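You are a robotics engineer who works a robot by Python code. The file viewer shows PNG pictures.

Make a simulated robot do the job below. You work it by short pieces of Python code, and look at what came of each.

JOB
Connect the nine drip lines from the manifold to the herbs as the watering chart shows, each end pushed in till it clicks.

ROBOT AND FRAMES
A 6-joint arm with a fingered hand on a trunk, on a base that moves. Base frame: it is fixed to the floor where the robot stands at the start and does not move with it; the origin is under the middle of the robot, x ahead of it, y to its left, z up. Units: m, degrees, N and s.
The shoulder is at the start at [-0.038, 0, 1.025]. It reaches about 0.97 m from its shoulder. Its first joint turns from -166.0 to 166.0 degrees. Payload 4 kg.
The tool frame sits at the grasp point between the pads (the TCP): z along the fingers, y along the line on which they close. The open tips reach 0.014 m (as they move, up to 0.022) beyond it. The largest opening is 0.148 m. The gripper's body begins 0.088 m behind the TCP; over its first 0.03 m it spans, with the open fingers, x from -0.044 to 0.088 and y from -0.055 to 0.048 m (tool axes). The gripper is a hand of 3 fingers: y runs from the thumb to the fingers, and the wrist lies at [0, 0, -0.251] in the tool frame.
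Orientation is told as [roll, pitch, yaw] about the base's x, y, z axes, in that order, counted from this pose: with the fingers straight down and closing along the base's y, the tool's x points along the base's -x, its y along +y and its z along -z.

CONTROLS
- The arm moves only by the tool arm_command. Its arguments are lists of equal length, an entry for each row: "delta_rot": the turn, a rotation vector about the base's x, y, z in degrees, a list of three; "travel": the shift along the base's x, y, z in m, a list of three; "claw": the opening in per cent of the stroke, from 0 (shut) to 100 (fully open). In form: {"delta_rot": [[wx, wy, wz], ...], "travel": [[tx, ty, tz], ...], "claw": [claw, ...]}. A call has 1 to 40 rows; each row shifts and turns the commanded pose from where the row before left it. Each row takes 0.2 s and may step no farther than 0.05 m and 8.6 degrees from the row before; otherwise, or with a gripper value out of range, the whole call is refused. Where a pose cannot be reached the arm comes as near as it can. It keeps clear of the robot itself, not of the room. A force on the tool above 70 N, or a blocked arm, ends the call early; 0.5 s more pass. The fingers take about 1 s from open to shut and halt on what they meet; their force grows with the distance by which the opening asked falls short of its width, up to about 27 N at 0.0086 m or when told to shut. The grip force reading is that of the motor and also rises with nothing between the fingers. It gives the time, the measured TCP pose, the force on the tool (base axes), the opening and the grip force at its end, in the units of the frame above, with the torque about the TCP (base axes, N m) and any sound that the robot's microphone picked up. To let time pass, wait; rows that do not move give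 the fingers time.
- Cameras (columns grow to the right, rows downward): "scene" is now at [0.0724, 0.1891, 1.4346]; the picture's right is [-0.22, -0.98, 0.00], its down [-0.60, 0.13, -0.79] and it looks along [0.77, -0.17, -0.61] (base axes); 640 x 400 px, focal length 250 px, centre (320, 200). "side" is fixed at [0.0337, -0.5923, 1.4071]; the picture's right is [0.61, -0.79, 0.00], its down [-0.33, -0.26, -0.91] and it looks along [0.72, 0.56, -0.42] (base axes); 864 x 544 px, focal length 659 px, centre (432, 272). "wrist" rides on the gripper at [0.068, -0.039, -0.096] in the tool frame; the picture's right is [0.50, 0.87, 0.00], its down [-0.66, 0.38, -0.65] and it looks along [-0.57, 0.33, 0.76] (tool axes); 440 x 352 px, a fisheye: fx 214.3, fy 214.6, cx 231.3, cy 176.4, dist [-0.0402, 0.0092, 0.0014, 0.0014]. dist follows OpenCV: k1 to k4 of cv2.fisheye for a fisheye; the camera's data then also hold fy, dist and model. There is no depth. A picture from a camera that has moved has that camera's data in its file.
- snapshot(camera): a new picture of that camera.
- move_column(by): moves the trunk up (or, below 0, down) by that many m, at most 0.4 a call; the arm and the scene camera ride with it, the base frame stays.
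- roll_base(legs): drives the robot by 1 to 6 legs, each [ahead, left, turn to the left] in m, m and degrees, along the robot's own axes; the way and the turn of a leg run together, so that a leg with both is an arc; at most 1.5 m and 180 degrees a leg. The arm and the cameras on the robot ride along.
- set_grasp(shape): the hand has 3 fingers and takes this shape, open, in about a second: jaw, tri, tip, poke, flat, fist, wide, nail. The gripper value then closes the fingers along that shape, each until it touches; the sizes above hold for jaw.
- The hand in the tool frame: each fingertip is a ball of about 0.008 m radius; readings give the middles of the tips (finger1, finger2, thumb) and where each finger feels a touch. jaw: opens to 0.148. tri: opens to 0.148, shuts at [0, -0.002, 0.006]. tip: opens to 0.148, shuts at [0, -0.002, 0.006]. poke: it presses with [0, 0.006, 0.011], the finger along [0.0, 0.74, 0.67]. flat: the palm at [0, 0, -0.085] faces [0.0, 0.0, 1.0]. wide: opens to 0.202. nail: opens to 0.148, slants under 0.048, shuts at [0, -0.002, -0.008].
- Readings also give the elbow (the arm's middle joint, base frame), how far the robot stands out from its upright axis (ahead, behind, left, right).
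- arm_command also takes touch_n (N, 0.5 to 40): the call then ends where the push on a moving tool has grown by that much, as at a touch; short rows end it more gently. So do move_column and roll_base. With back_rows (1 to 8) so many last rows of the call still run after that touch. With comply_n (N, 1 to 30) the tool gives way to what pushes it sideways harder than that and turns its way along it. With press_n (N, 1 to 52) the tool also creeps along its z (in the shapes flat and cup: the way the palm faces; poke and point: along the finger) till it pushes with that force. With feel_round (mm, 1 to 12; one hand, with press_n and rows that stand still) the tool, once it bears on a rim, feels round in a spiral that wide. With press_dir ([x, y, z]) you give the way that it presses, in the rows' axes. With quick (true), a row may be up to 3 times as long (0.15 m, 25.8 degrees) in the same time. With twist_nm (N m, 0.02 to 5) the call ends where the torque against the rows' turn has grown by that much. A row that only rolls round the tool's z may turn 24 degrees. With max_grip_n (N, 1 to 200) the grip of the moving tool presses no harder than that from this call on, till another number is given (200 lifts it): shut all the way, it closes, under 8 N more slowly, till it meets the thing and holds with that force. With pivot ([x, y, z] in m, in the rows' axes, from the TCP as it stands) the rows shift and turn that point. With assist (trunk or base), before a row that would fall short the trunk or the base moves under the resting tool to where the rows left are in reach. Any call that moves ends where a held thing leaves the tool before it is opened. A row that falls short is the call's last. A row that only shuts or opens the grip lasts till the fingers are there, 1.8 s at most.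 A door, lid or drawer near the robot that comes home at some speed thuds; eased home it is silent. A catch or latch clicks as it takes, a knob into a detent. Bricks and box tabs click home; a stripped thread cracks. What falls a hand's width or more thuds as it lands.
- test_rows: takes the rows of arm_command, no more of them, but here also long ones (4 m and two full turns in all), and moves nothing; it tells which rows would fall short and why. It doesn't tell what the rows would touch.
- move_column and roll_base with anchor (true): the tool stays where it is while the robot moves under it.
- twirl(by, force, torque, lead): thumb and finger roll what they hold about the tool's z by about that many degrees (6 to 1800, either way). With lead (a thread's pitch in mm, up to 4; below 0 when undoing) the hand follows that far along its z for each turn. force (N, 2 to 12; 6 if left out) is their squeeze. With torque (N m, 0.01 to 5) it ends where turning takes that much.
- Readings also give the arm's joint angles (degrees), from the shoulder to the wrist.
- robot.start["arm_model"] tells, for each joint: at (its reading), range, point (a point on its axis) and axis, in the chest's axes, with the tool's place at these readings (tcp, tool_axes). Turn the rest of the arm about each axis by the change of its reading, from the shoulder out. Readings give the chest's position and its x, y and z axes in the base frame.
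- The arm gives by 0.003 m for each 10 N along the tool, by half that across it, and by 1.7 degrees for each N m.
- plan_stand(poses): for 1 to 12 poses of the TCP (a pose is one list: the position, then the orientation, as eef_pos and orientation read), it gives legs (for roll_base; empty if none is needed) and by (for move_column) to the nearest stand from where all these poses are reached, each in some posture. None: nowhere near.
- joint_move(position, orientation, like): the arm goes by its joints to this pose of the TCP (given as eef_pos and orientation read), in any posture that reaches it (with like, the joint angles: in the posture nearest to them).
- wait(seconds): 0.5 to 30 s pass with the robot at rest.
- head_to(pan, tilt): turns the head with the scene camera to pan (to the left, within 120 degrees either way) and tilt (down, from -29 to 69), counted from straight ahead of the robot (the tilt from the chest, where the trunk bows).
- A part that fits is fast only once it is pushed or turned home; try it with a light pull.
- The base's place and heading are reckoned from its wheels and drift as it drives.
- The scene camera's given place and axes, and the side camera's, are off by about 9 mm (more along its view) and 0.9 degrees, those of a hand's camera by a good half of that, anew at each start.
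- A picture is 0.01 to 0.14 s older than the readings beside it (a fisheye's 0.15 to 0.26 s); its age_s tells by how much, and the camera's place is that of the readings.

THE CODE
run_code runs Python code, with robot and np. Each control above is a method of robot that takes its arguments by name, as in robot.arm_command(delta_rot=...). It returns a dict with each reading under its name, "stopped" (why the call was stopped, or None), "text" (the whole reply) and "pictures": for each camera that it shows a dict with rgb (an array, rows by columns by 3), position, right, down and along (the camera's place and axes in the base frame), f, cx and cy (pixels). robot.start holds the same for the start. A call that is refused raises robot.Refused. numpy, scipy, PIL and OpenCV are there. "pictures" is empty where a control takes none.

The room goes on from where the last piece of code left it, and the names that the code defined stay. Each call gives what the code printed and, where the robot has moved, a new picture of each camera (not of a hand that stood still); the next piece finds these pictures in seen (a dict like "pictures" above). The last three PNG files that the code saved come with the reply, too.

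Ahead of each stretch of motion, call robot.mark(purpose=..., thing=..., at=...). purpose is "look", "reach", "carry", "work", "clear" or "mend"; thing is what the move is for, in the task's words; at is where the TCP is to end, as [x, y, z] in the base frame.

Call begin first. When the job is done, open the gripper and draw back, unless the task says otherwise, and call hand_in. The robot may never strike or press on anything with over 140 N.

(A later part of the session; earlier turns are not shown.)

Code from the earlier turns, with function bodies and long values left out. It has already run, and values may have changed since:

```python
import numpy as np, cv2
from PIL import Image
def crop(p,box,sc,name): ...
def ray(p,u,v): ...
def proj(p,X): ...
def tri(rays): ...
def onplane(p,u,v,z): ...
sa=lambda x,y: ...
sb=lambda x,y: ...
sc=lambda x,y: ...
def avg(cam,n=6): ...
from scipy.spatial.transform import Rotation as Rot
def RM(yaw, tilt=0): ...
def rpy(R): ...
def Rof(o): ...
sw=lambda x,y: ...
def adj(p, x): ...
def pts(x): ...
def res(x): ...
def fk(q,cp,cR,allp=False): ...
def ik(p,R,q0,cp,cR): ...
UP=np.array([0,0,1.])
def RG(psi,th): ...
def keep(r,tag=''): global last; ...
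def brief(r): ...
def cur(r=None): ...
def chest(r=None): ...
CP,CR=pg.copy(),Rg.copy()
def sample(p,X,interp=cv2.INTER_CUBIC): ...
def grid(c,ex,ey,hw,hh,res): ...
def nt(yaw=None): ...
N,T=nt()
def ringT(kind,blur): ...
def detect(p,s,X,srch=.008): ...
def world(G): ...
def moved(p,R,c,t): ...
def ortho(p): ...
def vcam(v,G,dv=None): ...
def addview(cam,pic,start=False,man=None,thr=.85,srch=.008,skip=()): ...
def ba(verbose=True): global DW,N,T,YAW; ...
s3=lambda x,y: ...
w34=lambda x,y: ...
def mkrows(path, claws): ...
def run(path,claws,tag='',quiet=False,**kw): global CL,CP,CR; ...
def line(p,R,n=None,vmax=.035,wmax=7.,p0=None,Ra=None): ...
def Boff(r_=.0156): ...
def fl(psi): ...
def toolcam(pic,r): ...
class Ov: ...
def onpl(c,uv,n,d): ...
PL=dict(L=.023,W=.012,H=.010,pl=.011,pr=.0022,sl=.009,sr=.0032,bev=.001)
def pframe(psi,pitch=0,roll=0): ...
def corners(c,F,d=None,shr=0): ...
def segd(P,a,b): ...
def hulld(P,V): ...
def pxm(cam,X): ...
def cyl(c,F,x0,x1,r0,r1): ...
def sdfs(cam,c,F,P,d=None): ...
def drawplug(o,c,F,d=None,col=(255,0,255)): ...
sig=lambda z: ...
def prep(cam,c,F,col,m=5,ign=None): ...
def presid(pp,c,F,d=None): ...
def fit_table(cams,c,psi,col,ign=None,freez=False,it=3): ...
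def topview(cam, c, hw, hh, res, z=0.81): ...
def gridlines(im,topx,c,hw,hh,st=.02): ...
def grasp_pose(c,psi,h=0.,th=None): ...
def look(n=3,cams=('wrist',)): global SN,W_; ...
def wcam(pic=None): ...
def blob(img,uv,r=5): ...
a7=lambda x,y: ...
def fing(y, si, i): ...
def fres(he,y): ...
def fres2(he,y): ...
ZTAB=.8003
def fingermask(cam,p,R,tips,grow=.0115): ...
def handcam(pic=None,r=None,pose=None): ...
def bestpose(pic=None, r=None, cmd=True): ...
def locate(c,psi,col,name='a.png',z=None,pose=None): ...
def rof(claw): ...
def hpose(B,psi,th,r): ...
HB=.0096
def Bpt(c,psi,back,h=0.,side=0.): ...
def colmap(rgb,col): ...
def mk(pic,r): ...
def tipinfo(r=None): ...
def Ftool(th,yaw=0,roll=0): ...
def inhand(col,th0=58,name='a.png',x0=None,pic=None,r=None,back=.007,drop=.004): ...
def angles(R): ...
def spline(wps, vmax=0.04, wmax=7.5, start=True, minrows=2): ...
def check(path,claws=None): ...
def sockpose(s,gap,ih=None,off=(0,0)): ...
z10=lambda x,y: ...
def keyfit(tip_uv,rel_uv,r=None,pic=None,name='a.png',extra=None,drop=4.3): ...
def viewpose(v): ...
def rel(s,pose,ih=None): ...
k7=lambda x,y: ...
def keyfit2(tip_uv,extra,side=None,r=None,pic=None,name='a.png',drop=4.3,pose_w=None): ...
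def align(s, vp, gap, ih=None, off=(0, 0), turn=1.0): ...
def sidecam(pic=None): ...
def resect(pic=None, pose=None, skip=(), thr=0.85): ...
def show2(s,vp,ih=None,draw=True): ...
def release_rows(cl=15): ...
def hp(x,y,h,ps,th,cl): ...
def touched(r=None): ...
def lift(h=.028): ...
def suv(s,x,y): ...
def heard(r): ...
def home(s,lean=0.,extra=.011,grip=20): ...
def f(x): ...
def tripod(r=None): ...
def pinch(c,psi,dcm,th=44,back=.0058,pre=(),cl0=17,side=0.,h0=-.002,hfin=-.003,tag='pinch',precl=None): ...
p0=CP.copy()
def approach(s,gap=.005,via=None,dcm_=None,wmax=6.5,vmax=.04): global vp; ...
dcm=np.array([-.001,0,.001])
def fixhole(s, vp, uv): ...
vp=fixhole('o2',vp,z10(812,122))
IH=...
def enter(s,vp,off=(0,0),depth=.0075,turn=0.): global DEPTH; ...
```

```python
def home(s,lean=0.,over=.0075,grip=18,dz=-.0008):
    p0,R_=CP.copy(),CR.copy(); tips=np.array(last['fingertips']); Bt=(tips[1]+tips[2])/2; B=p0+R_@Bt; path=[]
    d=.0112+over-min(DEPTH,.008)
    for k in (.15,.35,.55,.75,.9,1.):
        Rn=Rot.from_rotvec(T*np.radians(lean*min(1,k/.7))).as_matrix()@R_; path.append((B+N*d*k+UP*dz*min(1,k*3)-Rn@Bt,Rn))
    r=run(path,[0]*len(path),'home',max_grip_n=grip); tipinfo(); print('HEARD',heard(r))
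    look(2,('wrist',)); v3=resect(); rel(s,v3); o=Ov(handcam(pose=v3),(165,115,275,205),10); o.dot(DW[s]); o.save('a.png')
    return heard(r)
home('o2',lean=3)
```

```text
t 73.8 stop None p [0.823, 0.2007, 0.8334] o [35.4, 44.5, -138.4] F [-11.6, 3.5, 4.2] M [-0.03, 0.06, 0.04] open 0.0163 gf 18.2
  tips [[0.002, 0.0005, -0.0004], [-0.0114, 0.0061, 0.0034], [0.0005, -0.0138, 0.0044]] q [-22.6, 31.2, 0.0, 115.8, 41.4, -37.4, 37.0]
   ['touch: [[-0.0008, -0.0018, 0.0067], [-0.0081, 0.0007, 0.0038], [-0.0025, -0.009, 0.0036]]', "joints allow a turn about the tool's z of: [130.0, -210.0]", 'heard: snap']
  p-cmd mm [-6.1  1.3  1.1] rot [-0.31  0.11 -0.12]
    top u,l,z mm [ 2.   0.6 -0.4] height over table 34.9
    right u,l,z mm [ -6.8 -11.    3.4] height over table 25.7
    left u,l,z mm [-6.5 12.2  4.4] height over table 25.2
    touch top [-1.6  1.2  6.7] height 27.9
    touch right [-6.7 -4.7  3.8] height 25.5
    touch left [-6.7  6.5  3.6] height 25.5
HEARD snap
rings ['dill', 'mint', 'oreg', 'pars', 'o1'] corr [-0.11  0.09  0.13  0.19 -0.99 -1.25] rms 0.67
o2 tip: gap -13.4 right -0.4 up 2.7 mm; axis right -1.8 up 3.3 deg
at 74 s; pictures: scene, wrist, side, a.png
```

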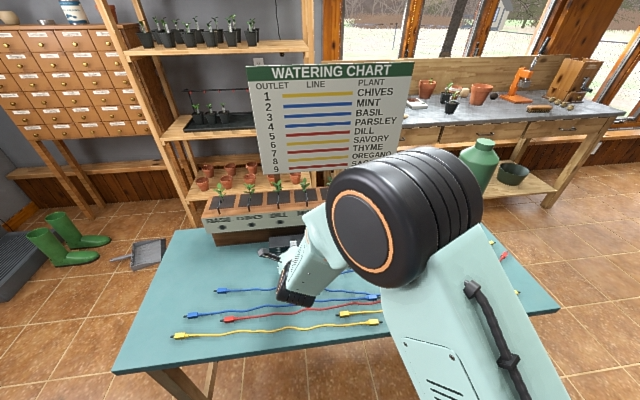

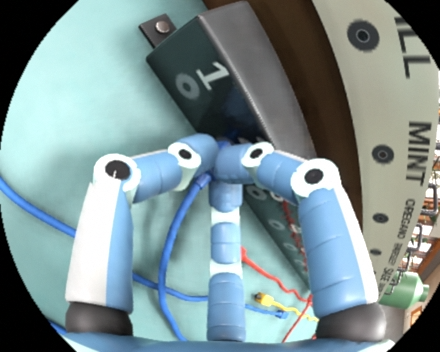

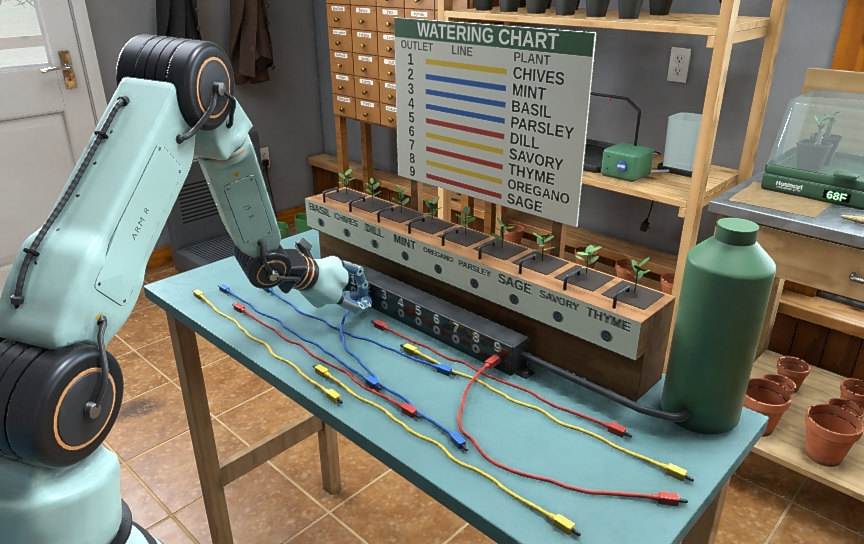

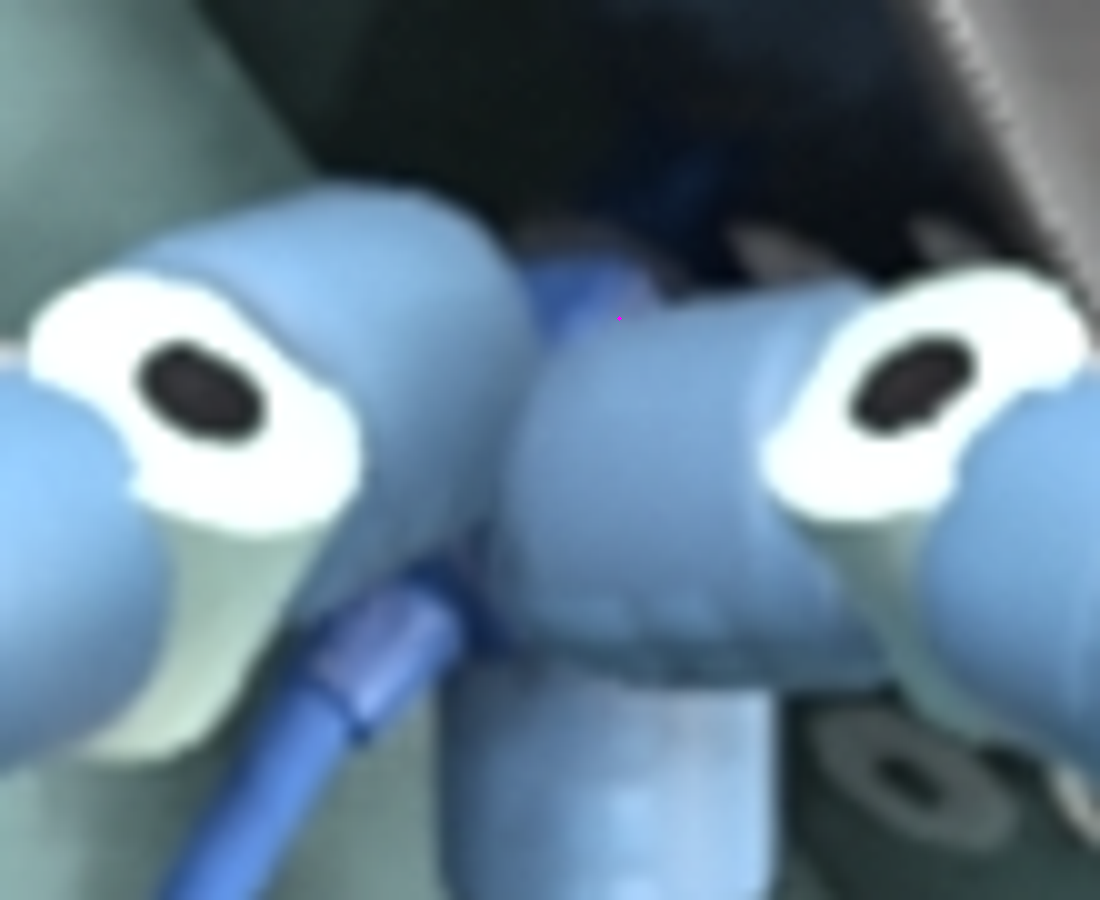

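```python
def release(s,thing):
    robot.mark(purpose="clear",thing=thing,at=[float(v) for v in cur()[0]-N*.016+UP*.01])
    p0=CP.copy()
    path=[(p0-N*.004,CR),(p0-N*.007,CR),(p0-N*.011+UP*.002,CR),(p0-N*.018+UP*.010,CR)]
    return path,[9,13,16,17]
def leave(s,thing,wps,nxt,at,cl=17,wmax=7.5):
    global CP,CR
    path,cls=release(s,thing); r=run(path,cls,'release',quiet=True,max_grip_n=10); print('released',r['stopped'],r['ft_force'],heard(r))
    robot.mark(purpose="reach",thing=nxt,at=[float(v) for v in at])
    path=spline(wps,wmax=wmax); check(path)
    r=run(path+[path[-1]]*2,[cl]*(len(path)+2),'reach'); look(3,('wrist','side','scene'))
def tmap(c,hw,hh,res,pose=None,name='b.png',z=None,cam=None,st=.01):
    cm=cam or handcam(pose=pose or vp); c=np.array(c); im,tp=topview(cm,c,hw,hh,res,z=z or ZTAB+.003); gridlines(im,tp,c,hw,hh,st); Image.fromarray(im).save(name)
pg,Rg=hpose(np.array([.735,.035,ZTAB+HB+.04]),-92,44,rof(17))
leave('o2',"blue drip line at outlet 2",[(CP-N*.04+UP*.04+[0,-.02,0],-20,52),(pg+[.01,.05,.025],-70,47),(pg,-92,44)],"second blue drip line, manifold end",[.735,-.04,.818])
vp=resect(); tmap([.735,0.0],.12,.08,.00016)
```

```text
released None [0.6, 0.1, 0.1] False
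15 rows: every row is in reach
fingertips at the last pose, as now bent (base frame): [[0.734, 0.026, 0.866], [0.72, 0.037, 0.852], [0.75, 0.035, 0.851]]
  qmin [-30.  25.   0.  92.  46. -70.  14.] qmax [-17.  34.   0. 119. 133. -38.  35.] max step [ 2.  2.  0.  3. 12.  3.  6.]
t 78.7 stop None p [0.7343, 0.0329, 0.8616] o [26.2, 37.0, 126.8] F [0.1, 0.3, -1.0] M [-0.03, 0.04, -0.01] open 0.025 gf 0.1
  tips [[0.0166, 0.0096, 0.0063], [-0.018, 0.01, 0.0047], [-0.0003, -0.0207, 0.0058]] q [-17.5, 34.3, 0.0, 91.7, 132.6, -71.0, 17.5]
   ['mean force: [-0.14, 0.28, 0.14]', "joints allow a turn about the tool's z of: [150.0, -190.0]"]
  p-cmd mm [-0.6  1.1  0.2] rot [-0.22  0.26 -0.21]
rings [] corr [0. 0. 0. 0. 0. 0.] rms 0.0
at 79 s; pictures: scene, wrist, side, b.png
```

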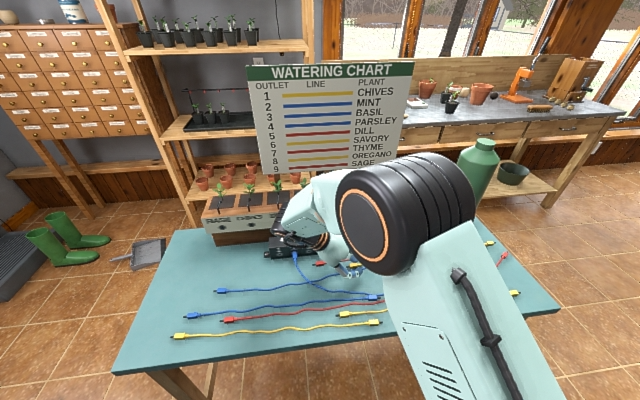

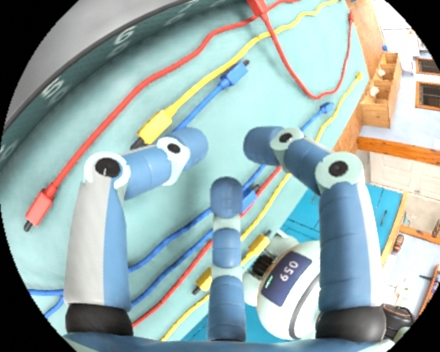

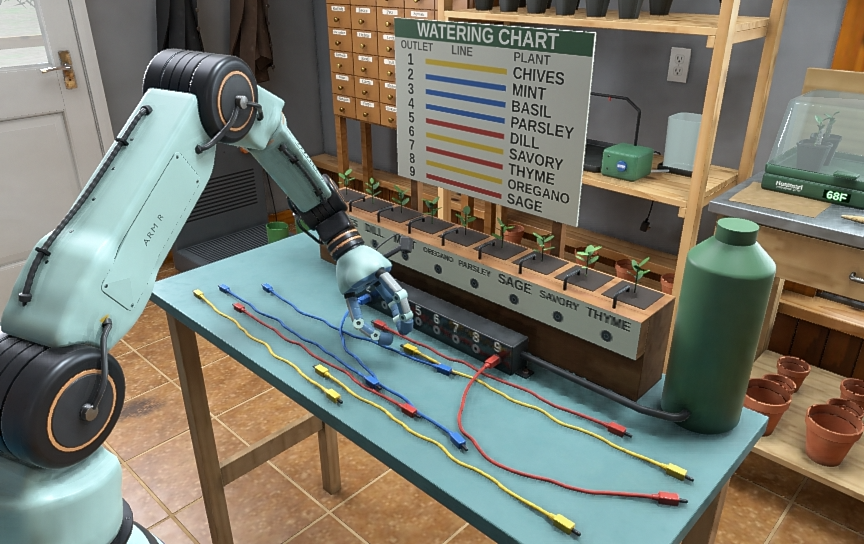

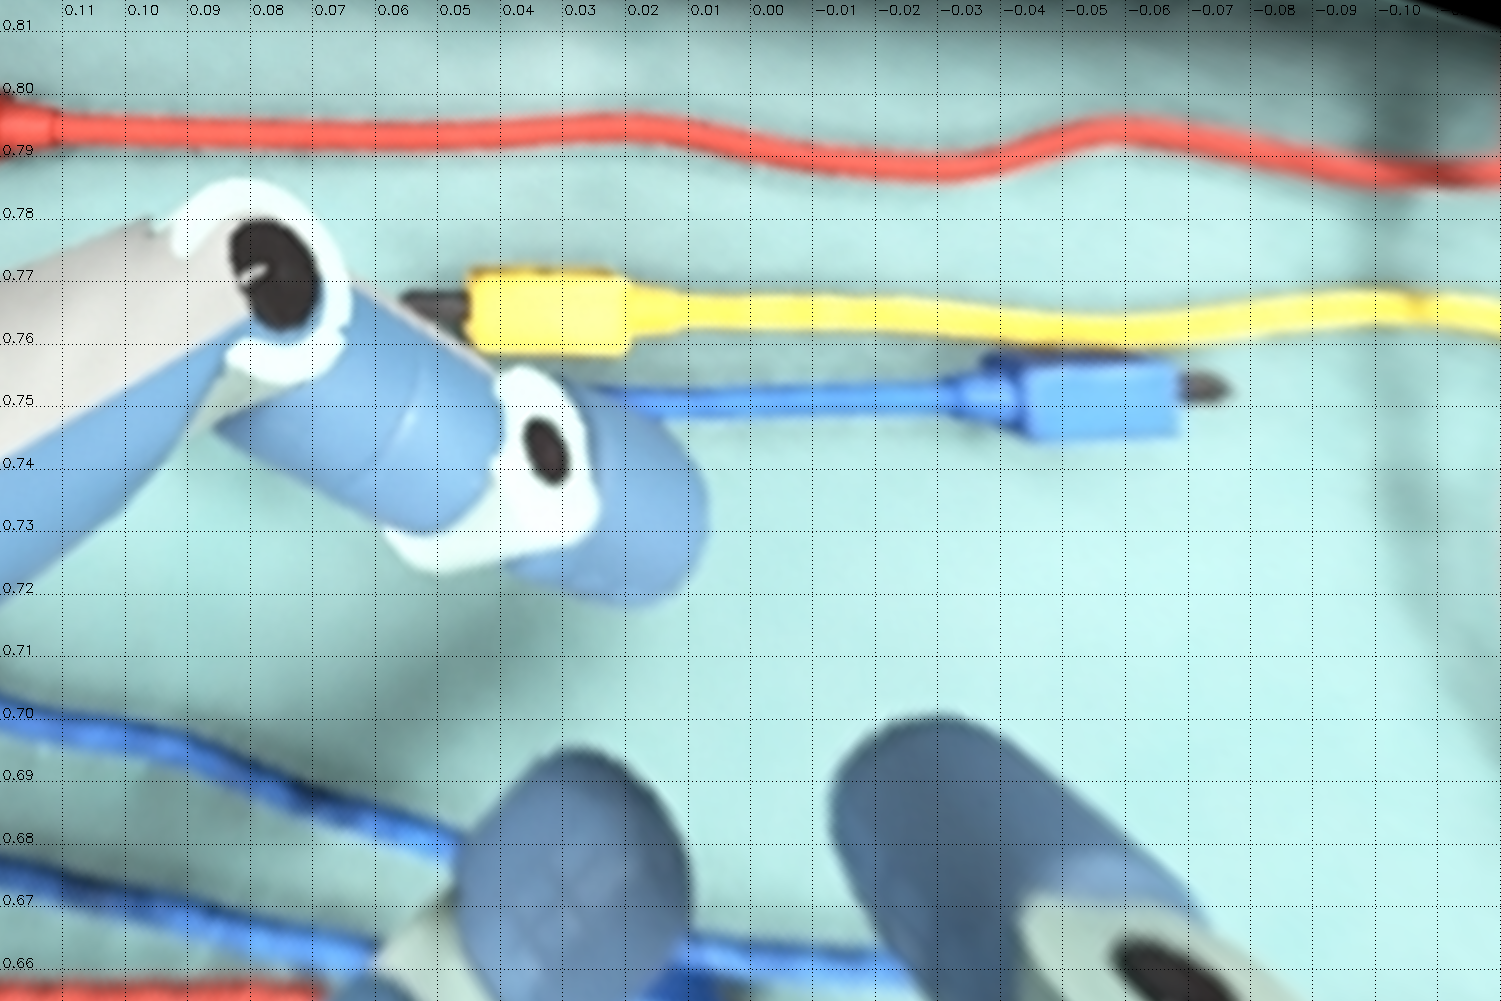

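```python
dcm=CP-bestpose(cmd=False)[0]+[0,0,.0007]; print(dcm)
dcm=np.array([.0005,-.0007,.0005])
wps=[(.740,.050,.036,-92,43,16),(.746,.070,.022,-91,42,16),(.7485,.078,.008,-90,42,16),(.7485,.078,.0012,-90,42,16),(.742,.077,.0008,-90,42,16),(.731,.073,.0008,-90,42,16),(.721,.064,.0008,-90,42,16),(.716,.048,.0008,-90,43,16),(.715,.028,.0008,-89,44,16),(.715,.008,.0008,-87,44,16),(.716,-.008,.0008,-85,44,16),(.717,-.015,.0008,-84,44,17),(.717,-.015,.0008,-84,44,17),(.717,-.015,.0008,-84,44,17)]
path=[hp(*w) for w in wps]; check(path)
r=run(path,[w[-1] for w in wps],'zip'); tipinfo()
look(3); vp=bestpose(); tmap([.73,-.02],.09,.06,.00013)
```

```text
[ 0.0004 -0.0008  0.0002]
14 rows: every row is in reach
fingertips at the last pose, as now bent (base frame): [[0.719, -0.037, 0.832], [0.7, -0.016, 0.812], [0.734, -0.014, 0.811]]
  qmin [-21.  32.   0.  87. 122. -71.  17.] qmax [-13.  40.   0. 104. 135. -58.  22.] max step [2. 2. 0. 3. 3. 3. 1.]
t 81.5 stop None p [0.7177, -0.0183, 0.8217] o [26.0, 36.8, 134.7] F [-0.3, -0.5, 0.9] M [0.0, -0.03, 0.01] open 0.0265 gf 0.0
  tips [[0.0171, 0.0095, 0.0051], [-0.018, 0.01, 0.0047], [0.0, -0.0211, 0.0062]] q [-12.9, 32.5, 0.0, 104.2, 121.9, -57.8, 20.9]
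   ['mean force: [-0.03, 0.3, 0.18]', "joints allow a turn about the tool's z of: [150.0, -190.0]"]
  p-cmd mm [-0.1  0.6 -1. ] rot [ 0.    0.26 -0.19]
    top u,l,z mm [19.6  0.3  5.1] height over table 31.3
    right u,l,z mm [-10.6 -17.7   4.7] height over table 10.7
    left u,l,z mm [-10.6  18.3   6.2] height over table 9.5
at 82 s; pictures: scene, wrist, side, b.png
```

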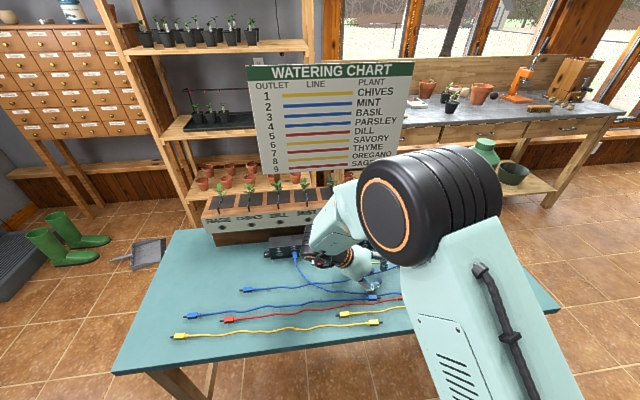

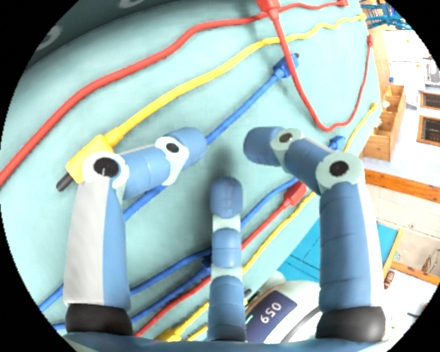

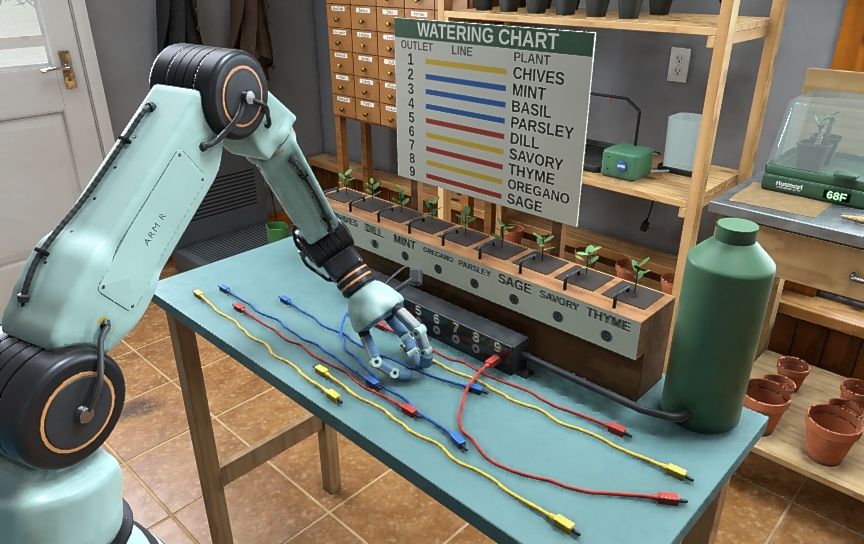

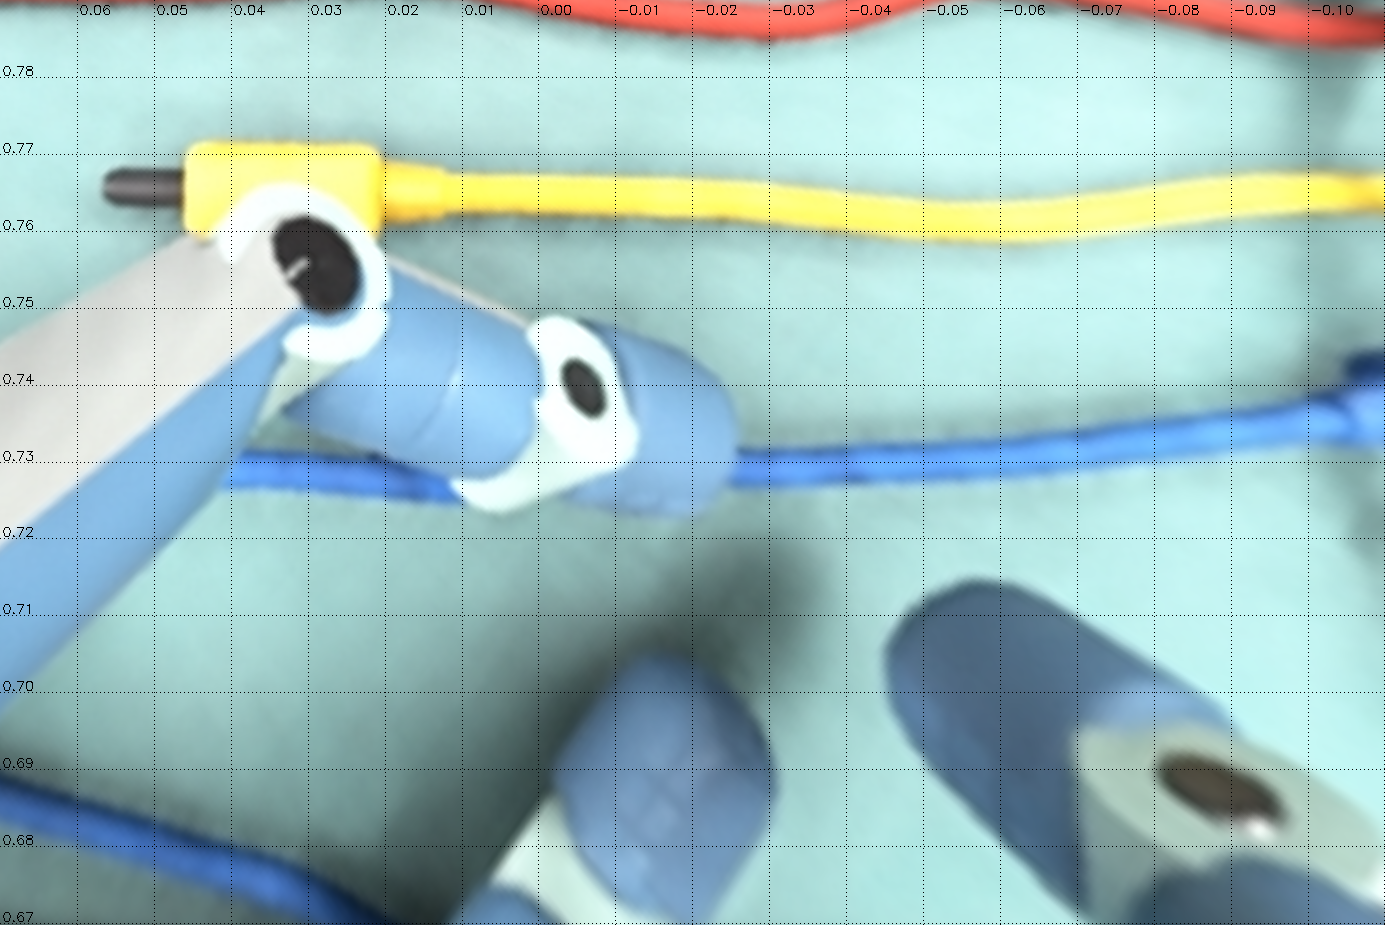

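```python
robot.mark(purpose="mend",thing="second blue drip line, manifold end",at=[.725,-.06,.83])
wps=[(.716,-.009,.0005,-84,44,17),(.714,.003,.0005,-84,44,17),(.711,.018,.0005,-84,44,17),(.709,.030,.0005,-84,44,17),(.708,.036,.001,-84,44,17),(.710,.036,.008,-84,44,17),(.714,.025,.020,-84,44,17),(.718,.0,.026,-84,44,17),(.722,-.03,.024,-84,44,17),(.724,-.046,.021,-84,44,17),(.724,-.05,.02,-84,44,17),(.724,-.05,.02,-84,44,17),(.724,-.05,.02,-84,44,17)]
path=[hp(*w) for w in wps]
r=run(path,[w[-1] for w in wps],'zipback'); tipinfo()
look(3); vp=bestpose(); tmap([.73,-.07],.09,.06,.00013)
```

```text
t 84.2 stop None p [0.7235, -0.0535, 0.8415] o [26.0, 36.8, 134.6] F [-0.2, -0.8, 0.5] M [-0.02, 0.0, -0.01] open 0.0265 gf 0.1
  tips [[0.0171, 0.0095, 0.0051], [-0.018, 0.01, 0.0047], [0.0, -0.0211, 0.0062]] q [-8.9, 30.1, 0.0, 104.2, 121.3, -56.7, 16.8]
   ['mean force: [-0.23, -0.08, -0.06]', "joints allow a turn about the tool's z of: [150.0, -190.0]"]
  p-cmd mm [-1.3  0.4 -0.4] rot [ 0.    0.26 -0.29]
    top u,l,z mm [19.6  0.3  5.1] height over table 51.1
    right u,l,z mm [-10.6 -17.7   4.7] height over table 30.5
    left u,l,z mm [-10.6  18.3   6.2] height over table 29.3
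at 84 s; pictures: scene, wrist, side, b.png
```

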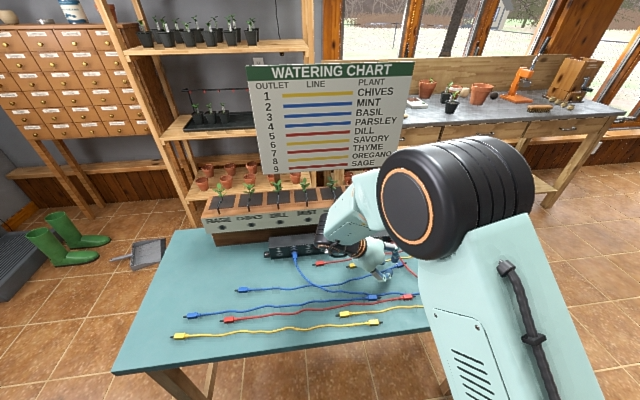

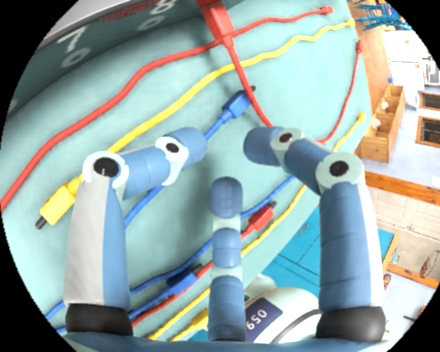

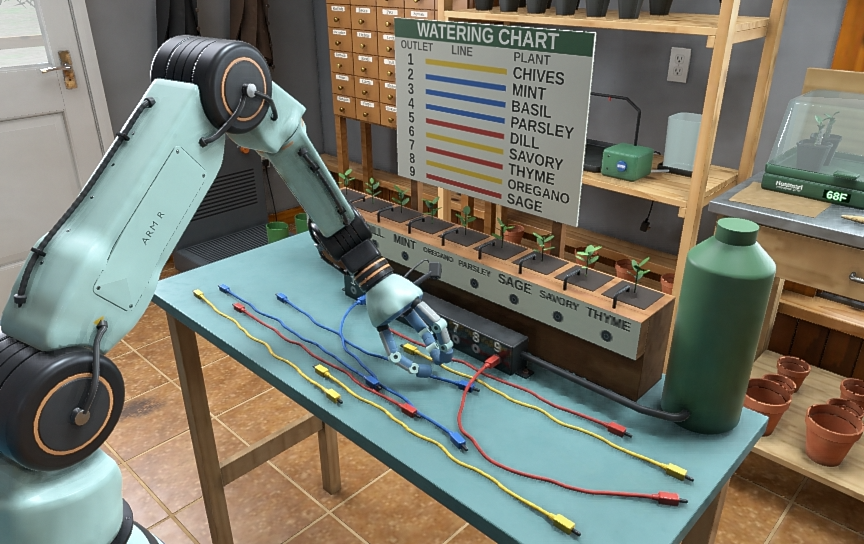

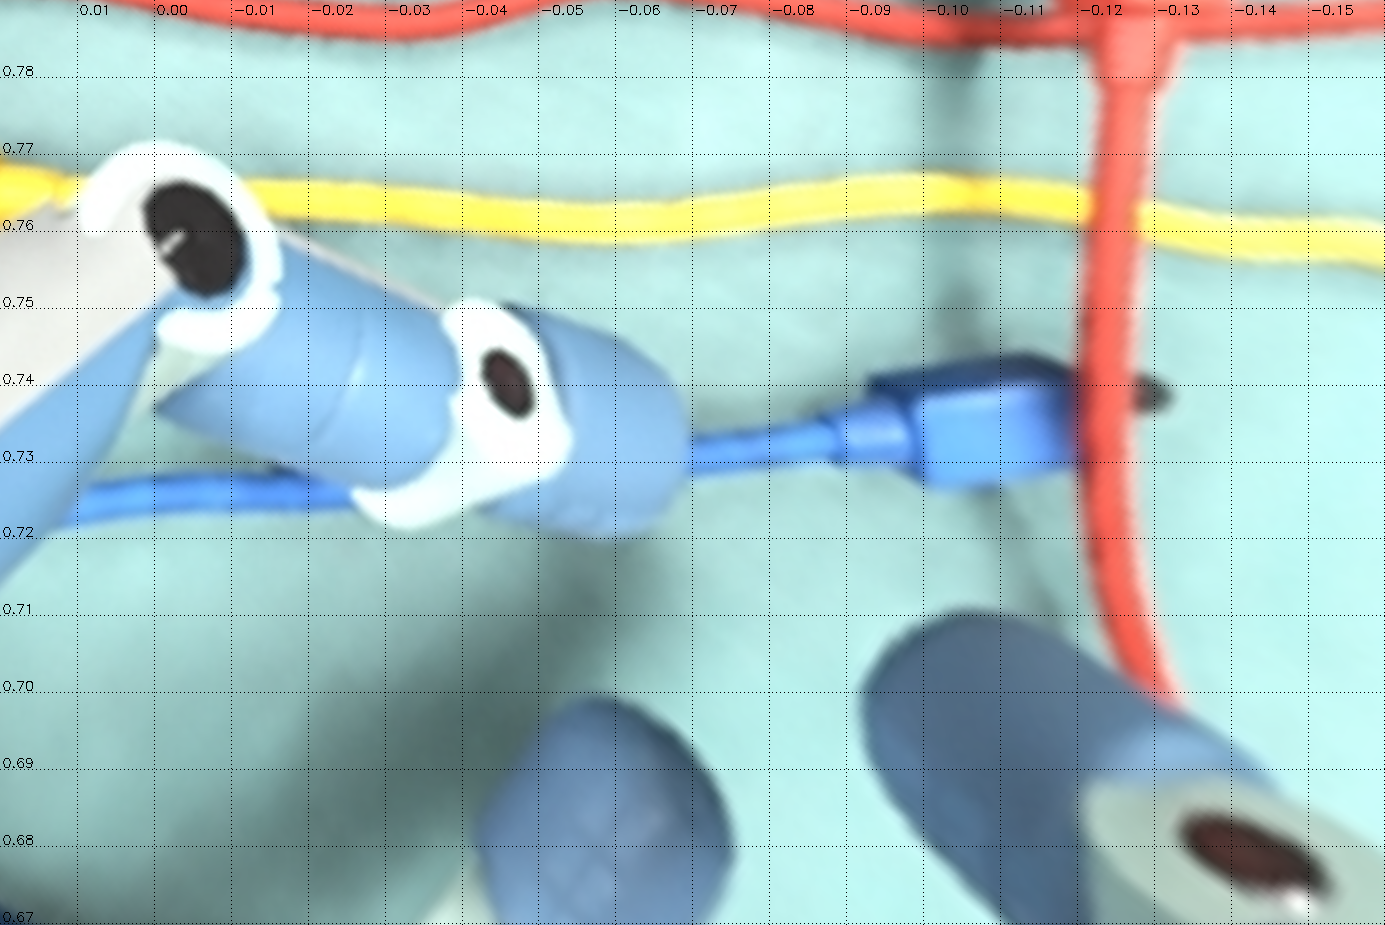

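```python
c_,ps_,_=locate([.736,-.106],-81,'B'); dcm=np.array([.0008,-.0005,.0005])
P=lambda b,h,sd,rr,ps=ps_: hpose(Bpt(c_,ps_,b,h,sd)+dcm,ps,44,rr)
path=[P(.040,.014,0,rof(17)),P(.028,.006,0,rof(16)),P(.0225,.001,0,rof(15)),P(.022,-.0005,0,.016),P(.022,-.0008,0,.0135),P(.022,-.0008,0,.012),P(.022,-.0008,0,.012),P(.022,-.0008,0,.012)]
r=run(path,[16,15,14,8,3,0,0,0],'nip',max_grip_n=6); tipinfo()
path=[P(b,h,sd,.012) for b,h,sd in((.026,0,0),(.035,.0005,-.001),(.046,.0005,-.003),(.055,.0005,-.004),(.058,.0005,-.004))]
r=run(path,[0]*5,'drag'); tipinfo()
path=[P(.058,.001,-.004,.013),P(.057,.002,-.004,.016),P(.055,.003,-.004,.019),P(.053,.003,-.004,.0206),P(.053,.003,-.004,.0206),P(.053,.003,-.004,.0206)]
r=run(path,[8,14,17,17,17,17],'open'); tipinfo()
look(3); vp=bestpose(); tmap([.73,-.07],.09,.06,.00013)
c2,ps2,d2=locate(c_-fl(ps_)[0]*.035-fl(ps_)[1]*.004,ps_,'B')
```

```text
plug [ 0.7361 -0.1051  0.8053] -81.5 err 0.177 cmd-pose mm [ 0.6 -0.3  0.5]
t 86.3 stop None p [0.7337, -0.0832, 0.8181] o [26.0, 37.1, 137.2] F [0.1, 0.8, 3.5] M [-0.06, 0.0, -0.03] open 0.0 gf 4.6
  tips [[0.0061, 0.0042, 0.0063], [-0.0057, 0.0049, 0.0058], [-0.0003, -0.0078, 0.0058]] q [-5.3, 32.6, 0.0, 104.6, 116.0, -52.0, 17.6]
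   ['mean force: [-0.17, 0.03, 3.9]', 'touch: [-, -, [0.0006, -0.0034, 0.0082]]', "joints allow a turn about the tool's z of: [150.0, -190.0]"]
  p-cmd mm [0.  0.8 0. ] rot [-0.21  0.04 -0.17]
    top u,l,z mm [ 7.4 -0.6  6.3] height over table 18.4
    right u,l,z mm [-2.5 -7.1  5.8] height over table 11.9
    left u,l,z mm [-4.2  6.6  5.8] height over table 10.7
    touch left [-1.2  3.2  8.2] height 11.1
t 87.6 stop None p [0.7233, -0.0479, 0.8209] o [25.9, 37.0, 137.2] F [0.2, 0.6, 1.1] M [-0.02, -0.01, 0.0] open 0.0 gf 3.1
  tips [[0.0071, 0.004, 0.0062], [-0.0064, 0.0032, 0.006], [0.0002, -0.0066, 0.0066]] q [-9.4, 32.0, 0.0, 105.9, 117.8, -54.2, 19.8]
   ["joints allow a turn about the tool's z of: [150.0, -190.0]"]
  p-cmd mm [-1.1  1.1  1.5] rot [-0.09  0.06 -0.11]
    top u,l,z mm [8.1 0.1 6.2] height over table 21.8
    right u,l,z mm [-3.9 -6.   6. ] height over table 13.6
    left u,l,z mm [-3.1  5.8  6.6] height over table 13.7
t 89.6 stop None p [0.7258, -0.0559, 0.8255] o [25.9, 36.9, 137.1] F [0.1, 0.3, 0.2] M [-0.02, 0.01, 0.0] open 0.0254 gf 0.2
  tips [[0.0172, 0.0102, 0.007], [-0.0166, 0.009, 0.0063], [0.0, -0.0197, 0.0051]] q [-8.5, 31.3, 0.0, 105.7, 117.9, -54.0, 18.6]
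   ['mean force: [0.22, -0.04, 0.03]', "joints allow a turn about the tool's z of: [150.0, -190.0]"]
  p-cmd mm [0.2 1.1 0.6] rot [-0.02  0.13 -0.21]
    top u,l,z mm [20.  -0.2  7. ] height over table 34.1
    right u,l,z mm [ -9.9 -16.1   6.3] height over table 13.8
    left u,l,z mm [-9.8 17.1  5.1] height over table 14.6
plug [ 0.7287 -0.0746  0.8053] -77.7 err 0.061 cmd-pose mm [-0.1 -0.8 -0.6]
at 90 s; pictures: scene, wrist, side, b.png, a.png
```

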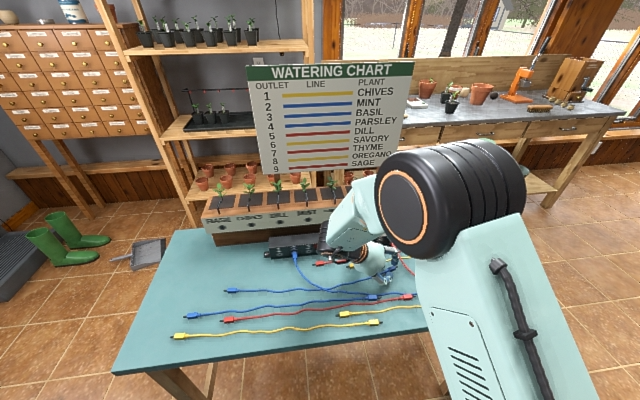

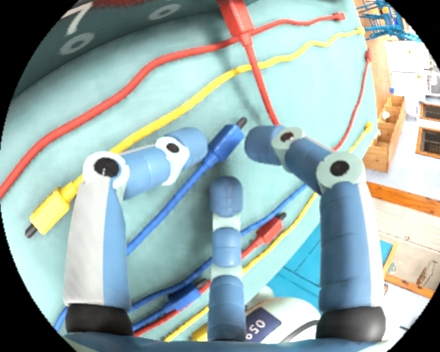

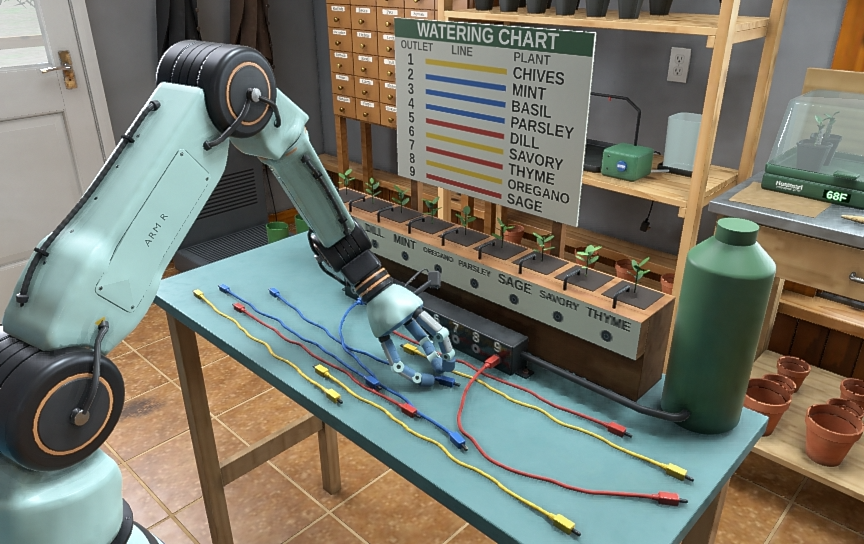

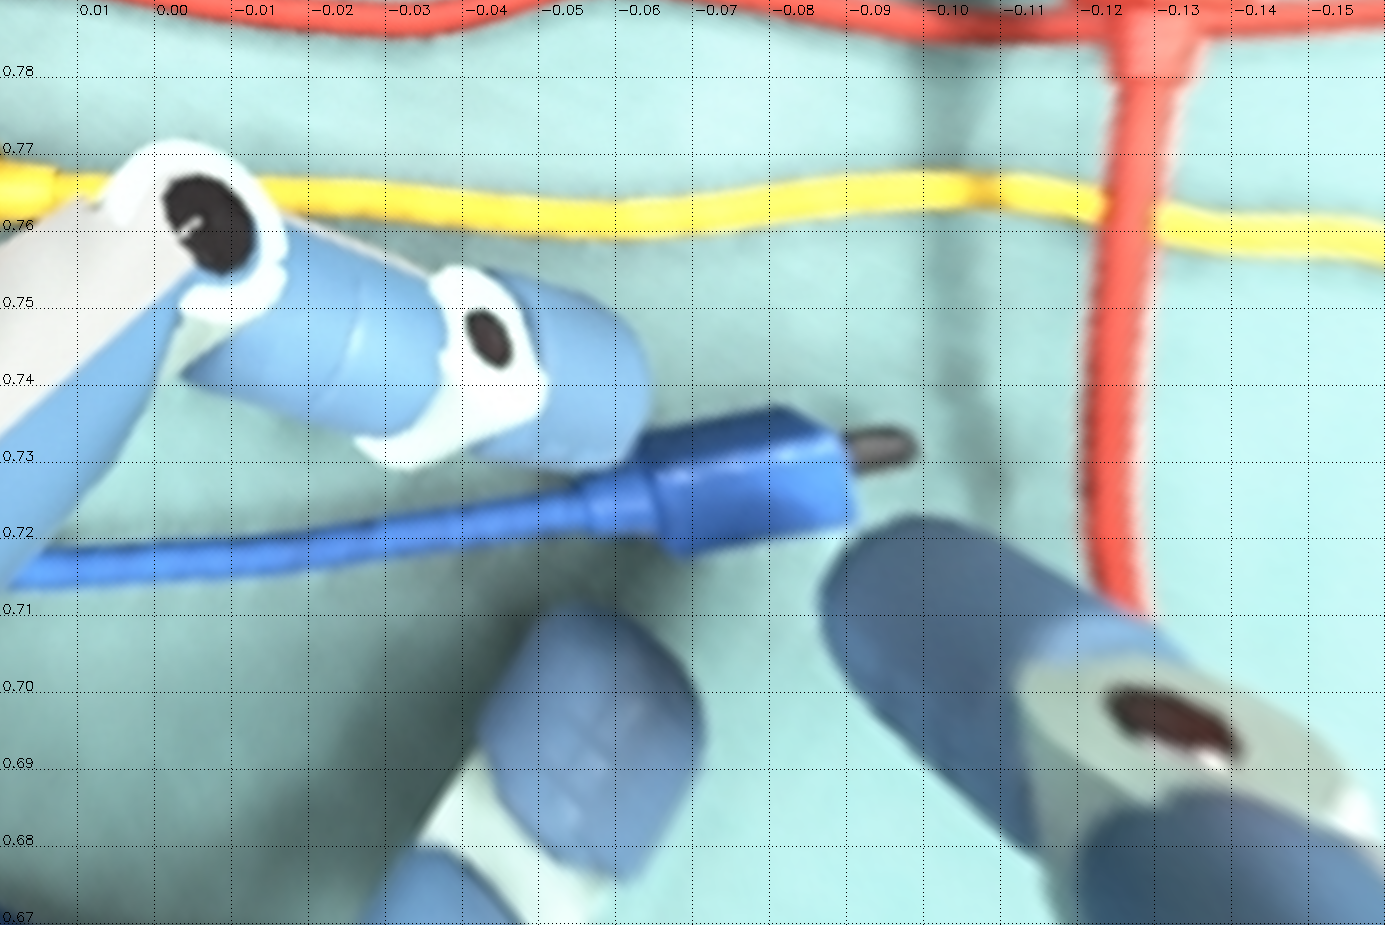

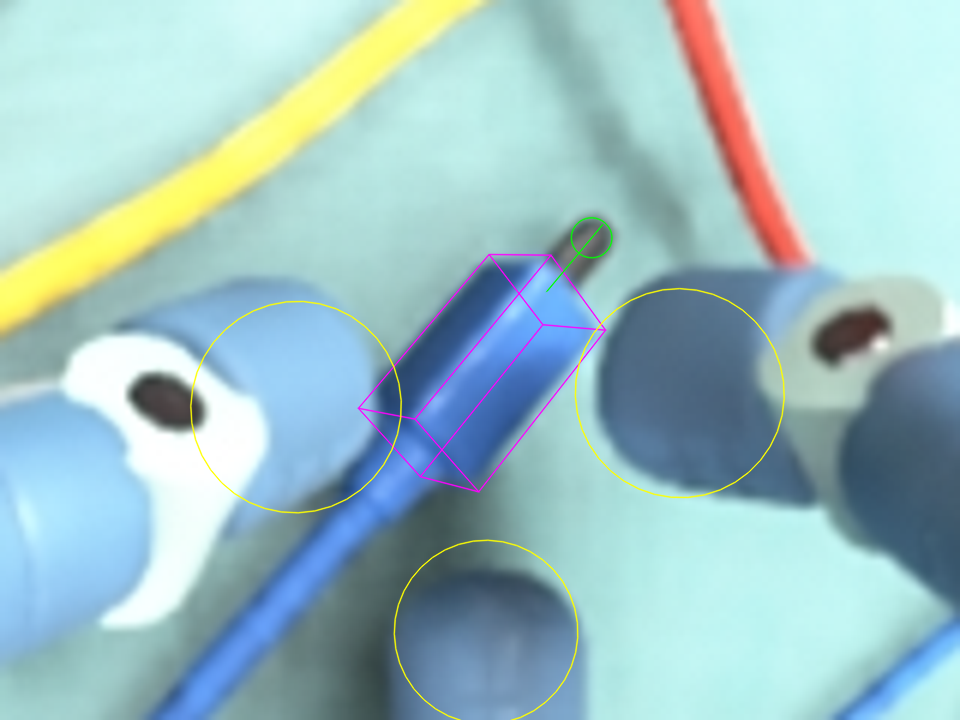

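```python
import inspect
print({k:np.round(v,4).tolist() for k,v in DW.items()}); print(PL)
look(3,('wrist','side','scene'))
Image.fromarray(SN['side']['rgb'].astype(np.uint8)).resize((1728,1088),Image.LANCZOS).save('a.png')
Image.fromarray(SN['scene']['rgb'].astype(np.uint8)).resize((1280,800),Image.LANCZOS).save('b.png')
Image.fromarray(W_['rgb'].astype(np.uint8)).resize((1320,1056),Image.LANCZOS).save('c.png')
```

```text
{'basil': [0.911, 0.397, 0.9068], 'chives': [0.903, 0.3127, 0.9068], 'dill': [0.8951, 0.2285, 0.9068], 'mint': [0.8872, 0.1442, 0.9068], 'oreg': [0.8793, 0.0599, 0.9068], 'pars': [0.8714, -0.0243, 0.9068], 'sage': [0.8635, -0.1086, 0.9068], 'savory': [0.8556, -0.1929, 0.9068], 'thyme': [0.8477, -0.2771, 0.9068], 'o1': [0.8449, 0.2436, 0.8208], 'o2': [0.8407, 0.199, 0.8208], 'o3': [0.8365, 0.1543, 0.8208], 'o4': [0.8323, 0.1097, 0.8208], 'o5': [0.8281, 0.0651, 0.8208], 'o6': [0.8239, 0.0204, 0.8208], 'o7': [0.8196, -0.0242, 0.8208], 'o8': [0.8154, -0.0688, 0.8208], 'o9': [0.8112, -0.1135, 0.8208], 'Y1L': [0.6626, 0.4969, 0.8052], 'Y1R': [0.5908, 0.0403, 0.8052], 'B1L': [0.7092, 0.476, 0.8052], 'B1R': [0.6665, 0.0151, 0.8052], 'R1L': [0.6774, 0.3858, 0.8052], 'R1R': [0.6351, -0.0756, 0.8052], 'Y2L': [0.6267, 0.1048, 0.8052], 'Y2R': [0.5811, -0.3584, 0.8052], 'B2L': [0.7654, 0.3992, 0.8052], 'B2R': [0.7535, -0.0595, 0.8052], 'B3L': [0.8283, 0.213, 0.8052], 'B3R': [0.6294, -0.2076, 0.8052], 'R2L': [0.7159, 0.1221, 0.8052], 'R2R': [0.6762, -0.3408, 0.8052], 'Y3L': [0.7669, 0.032, 0.8052], 'Y3R': [0.7498, -0.4319, 0.8052], 'R3L': [0.7965, 0.1282, 0.8052], 'R3R': [0.7838, -0.335, 0.8052]}
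{'L': 0.0235, 'W': 0.0113, 'H': 0.011, 'pl': 0.0112, 'pr': 0.0023, 'sl': 0.0055, 'sr': 0.0036, 'bev': 0.0012}
at 90 s; pictures: a.png, b.png, c.png
```

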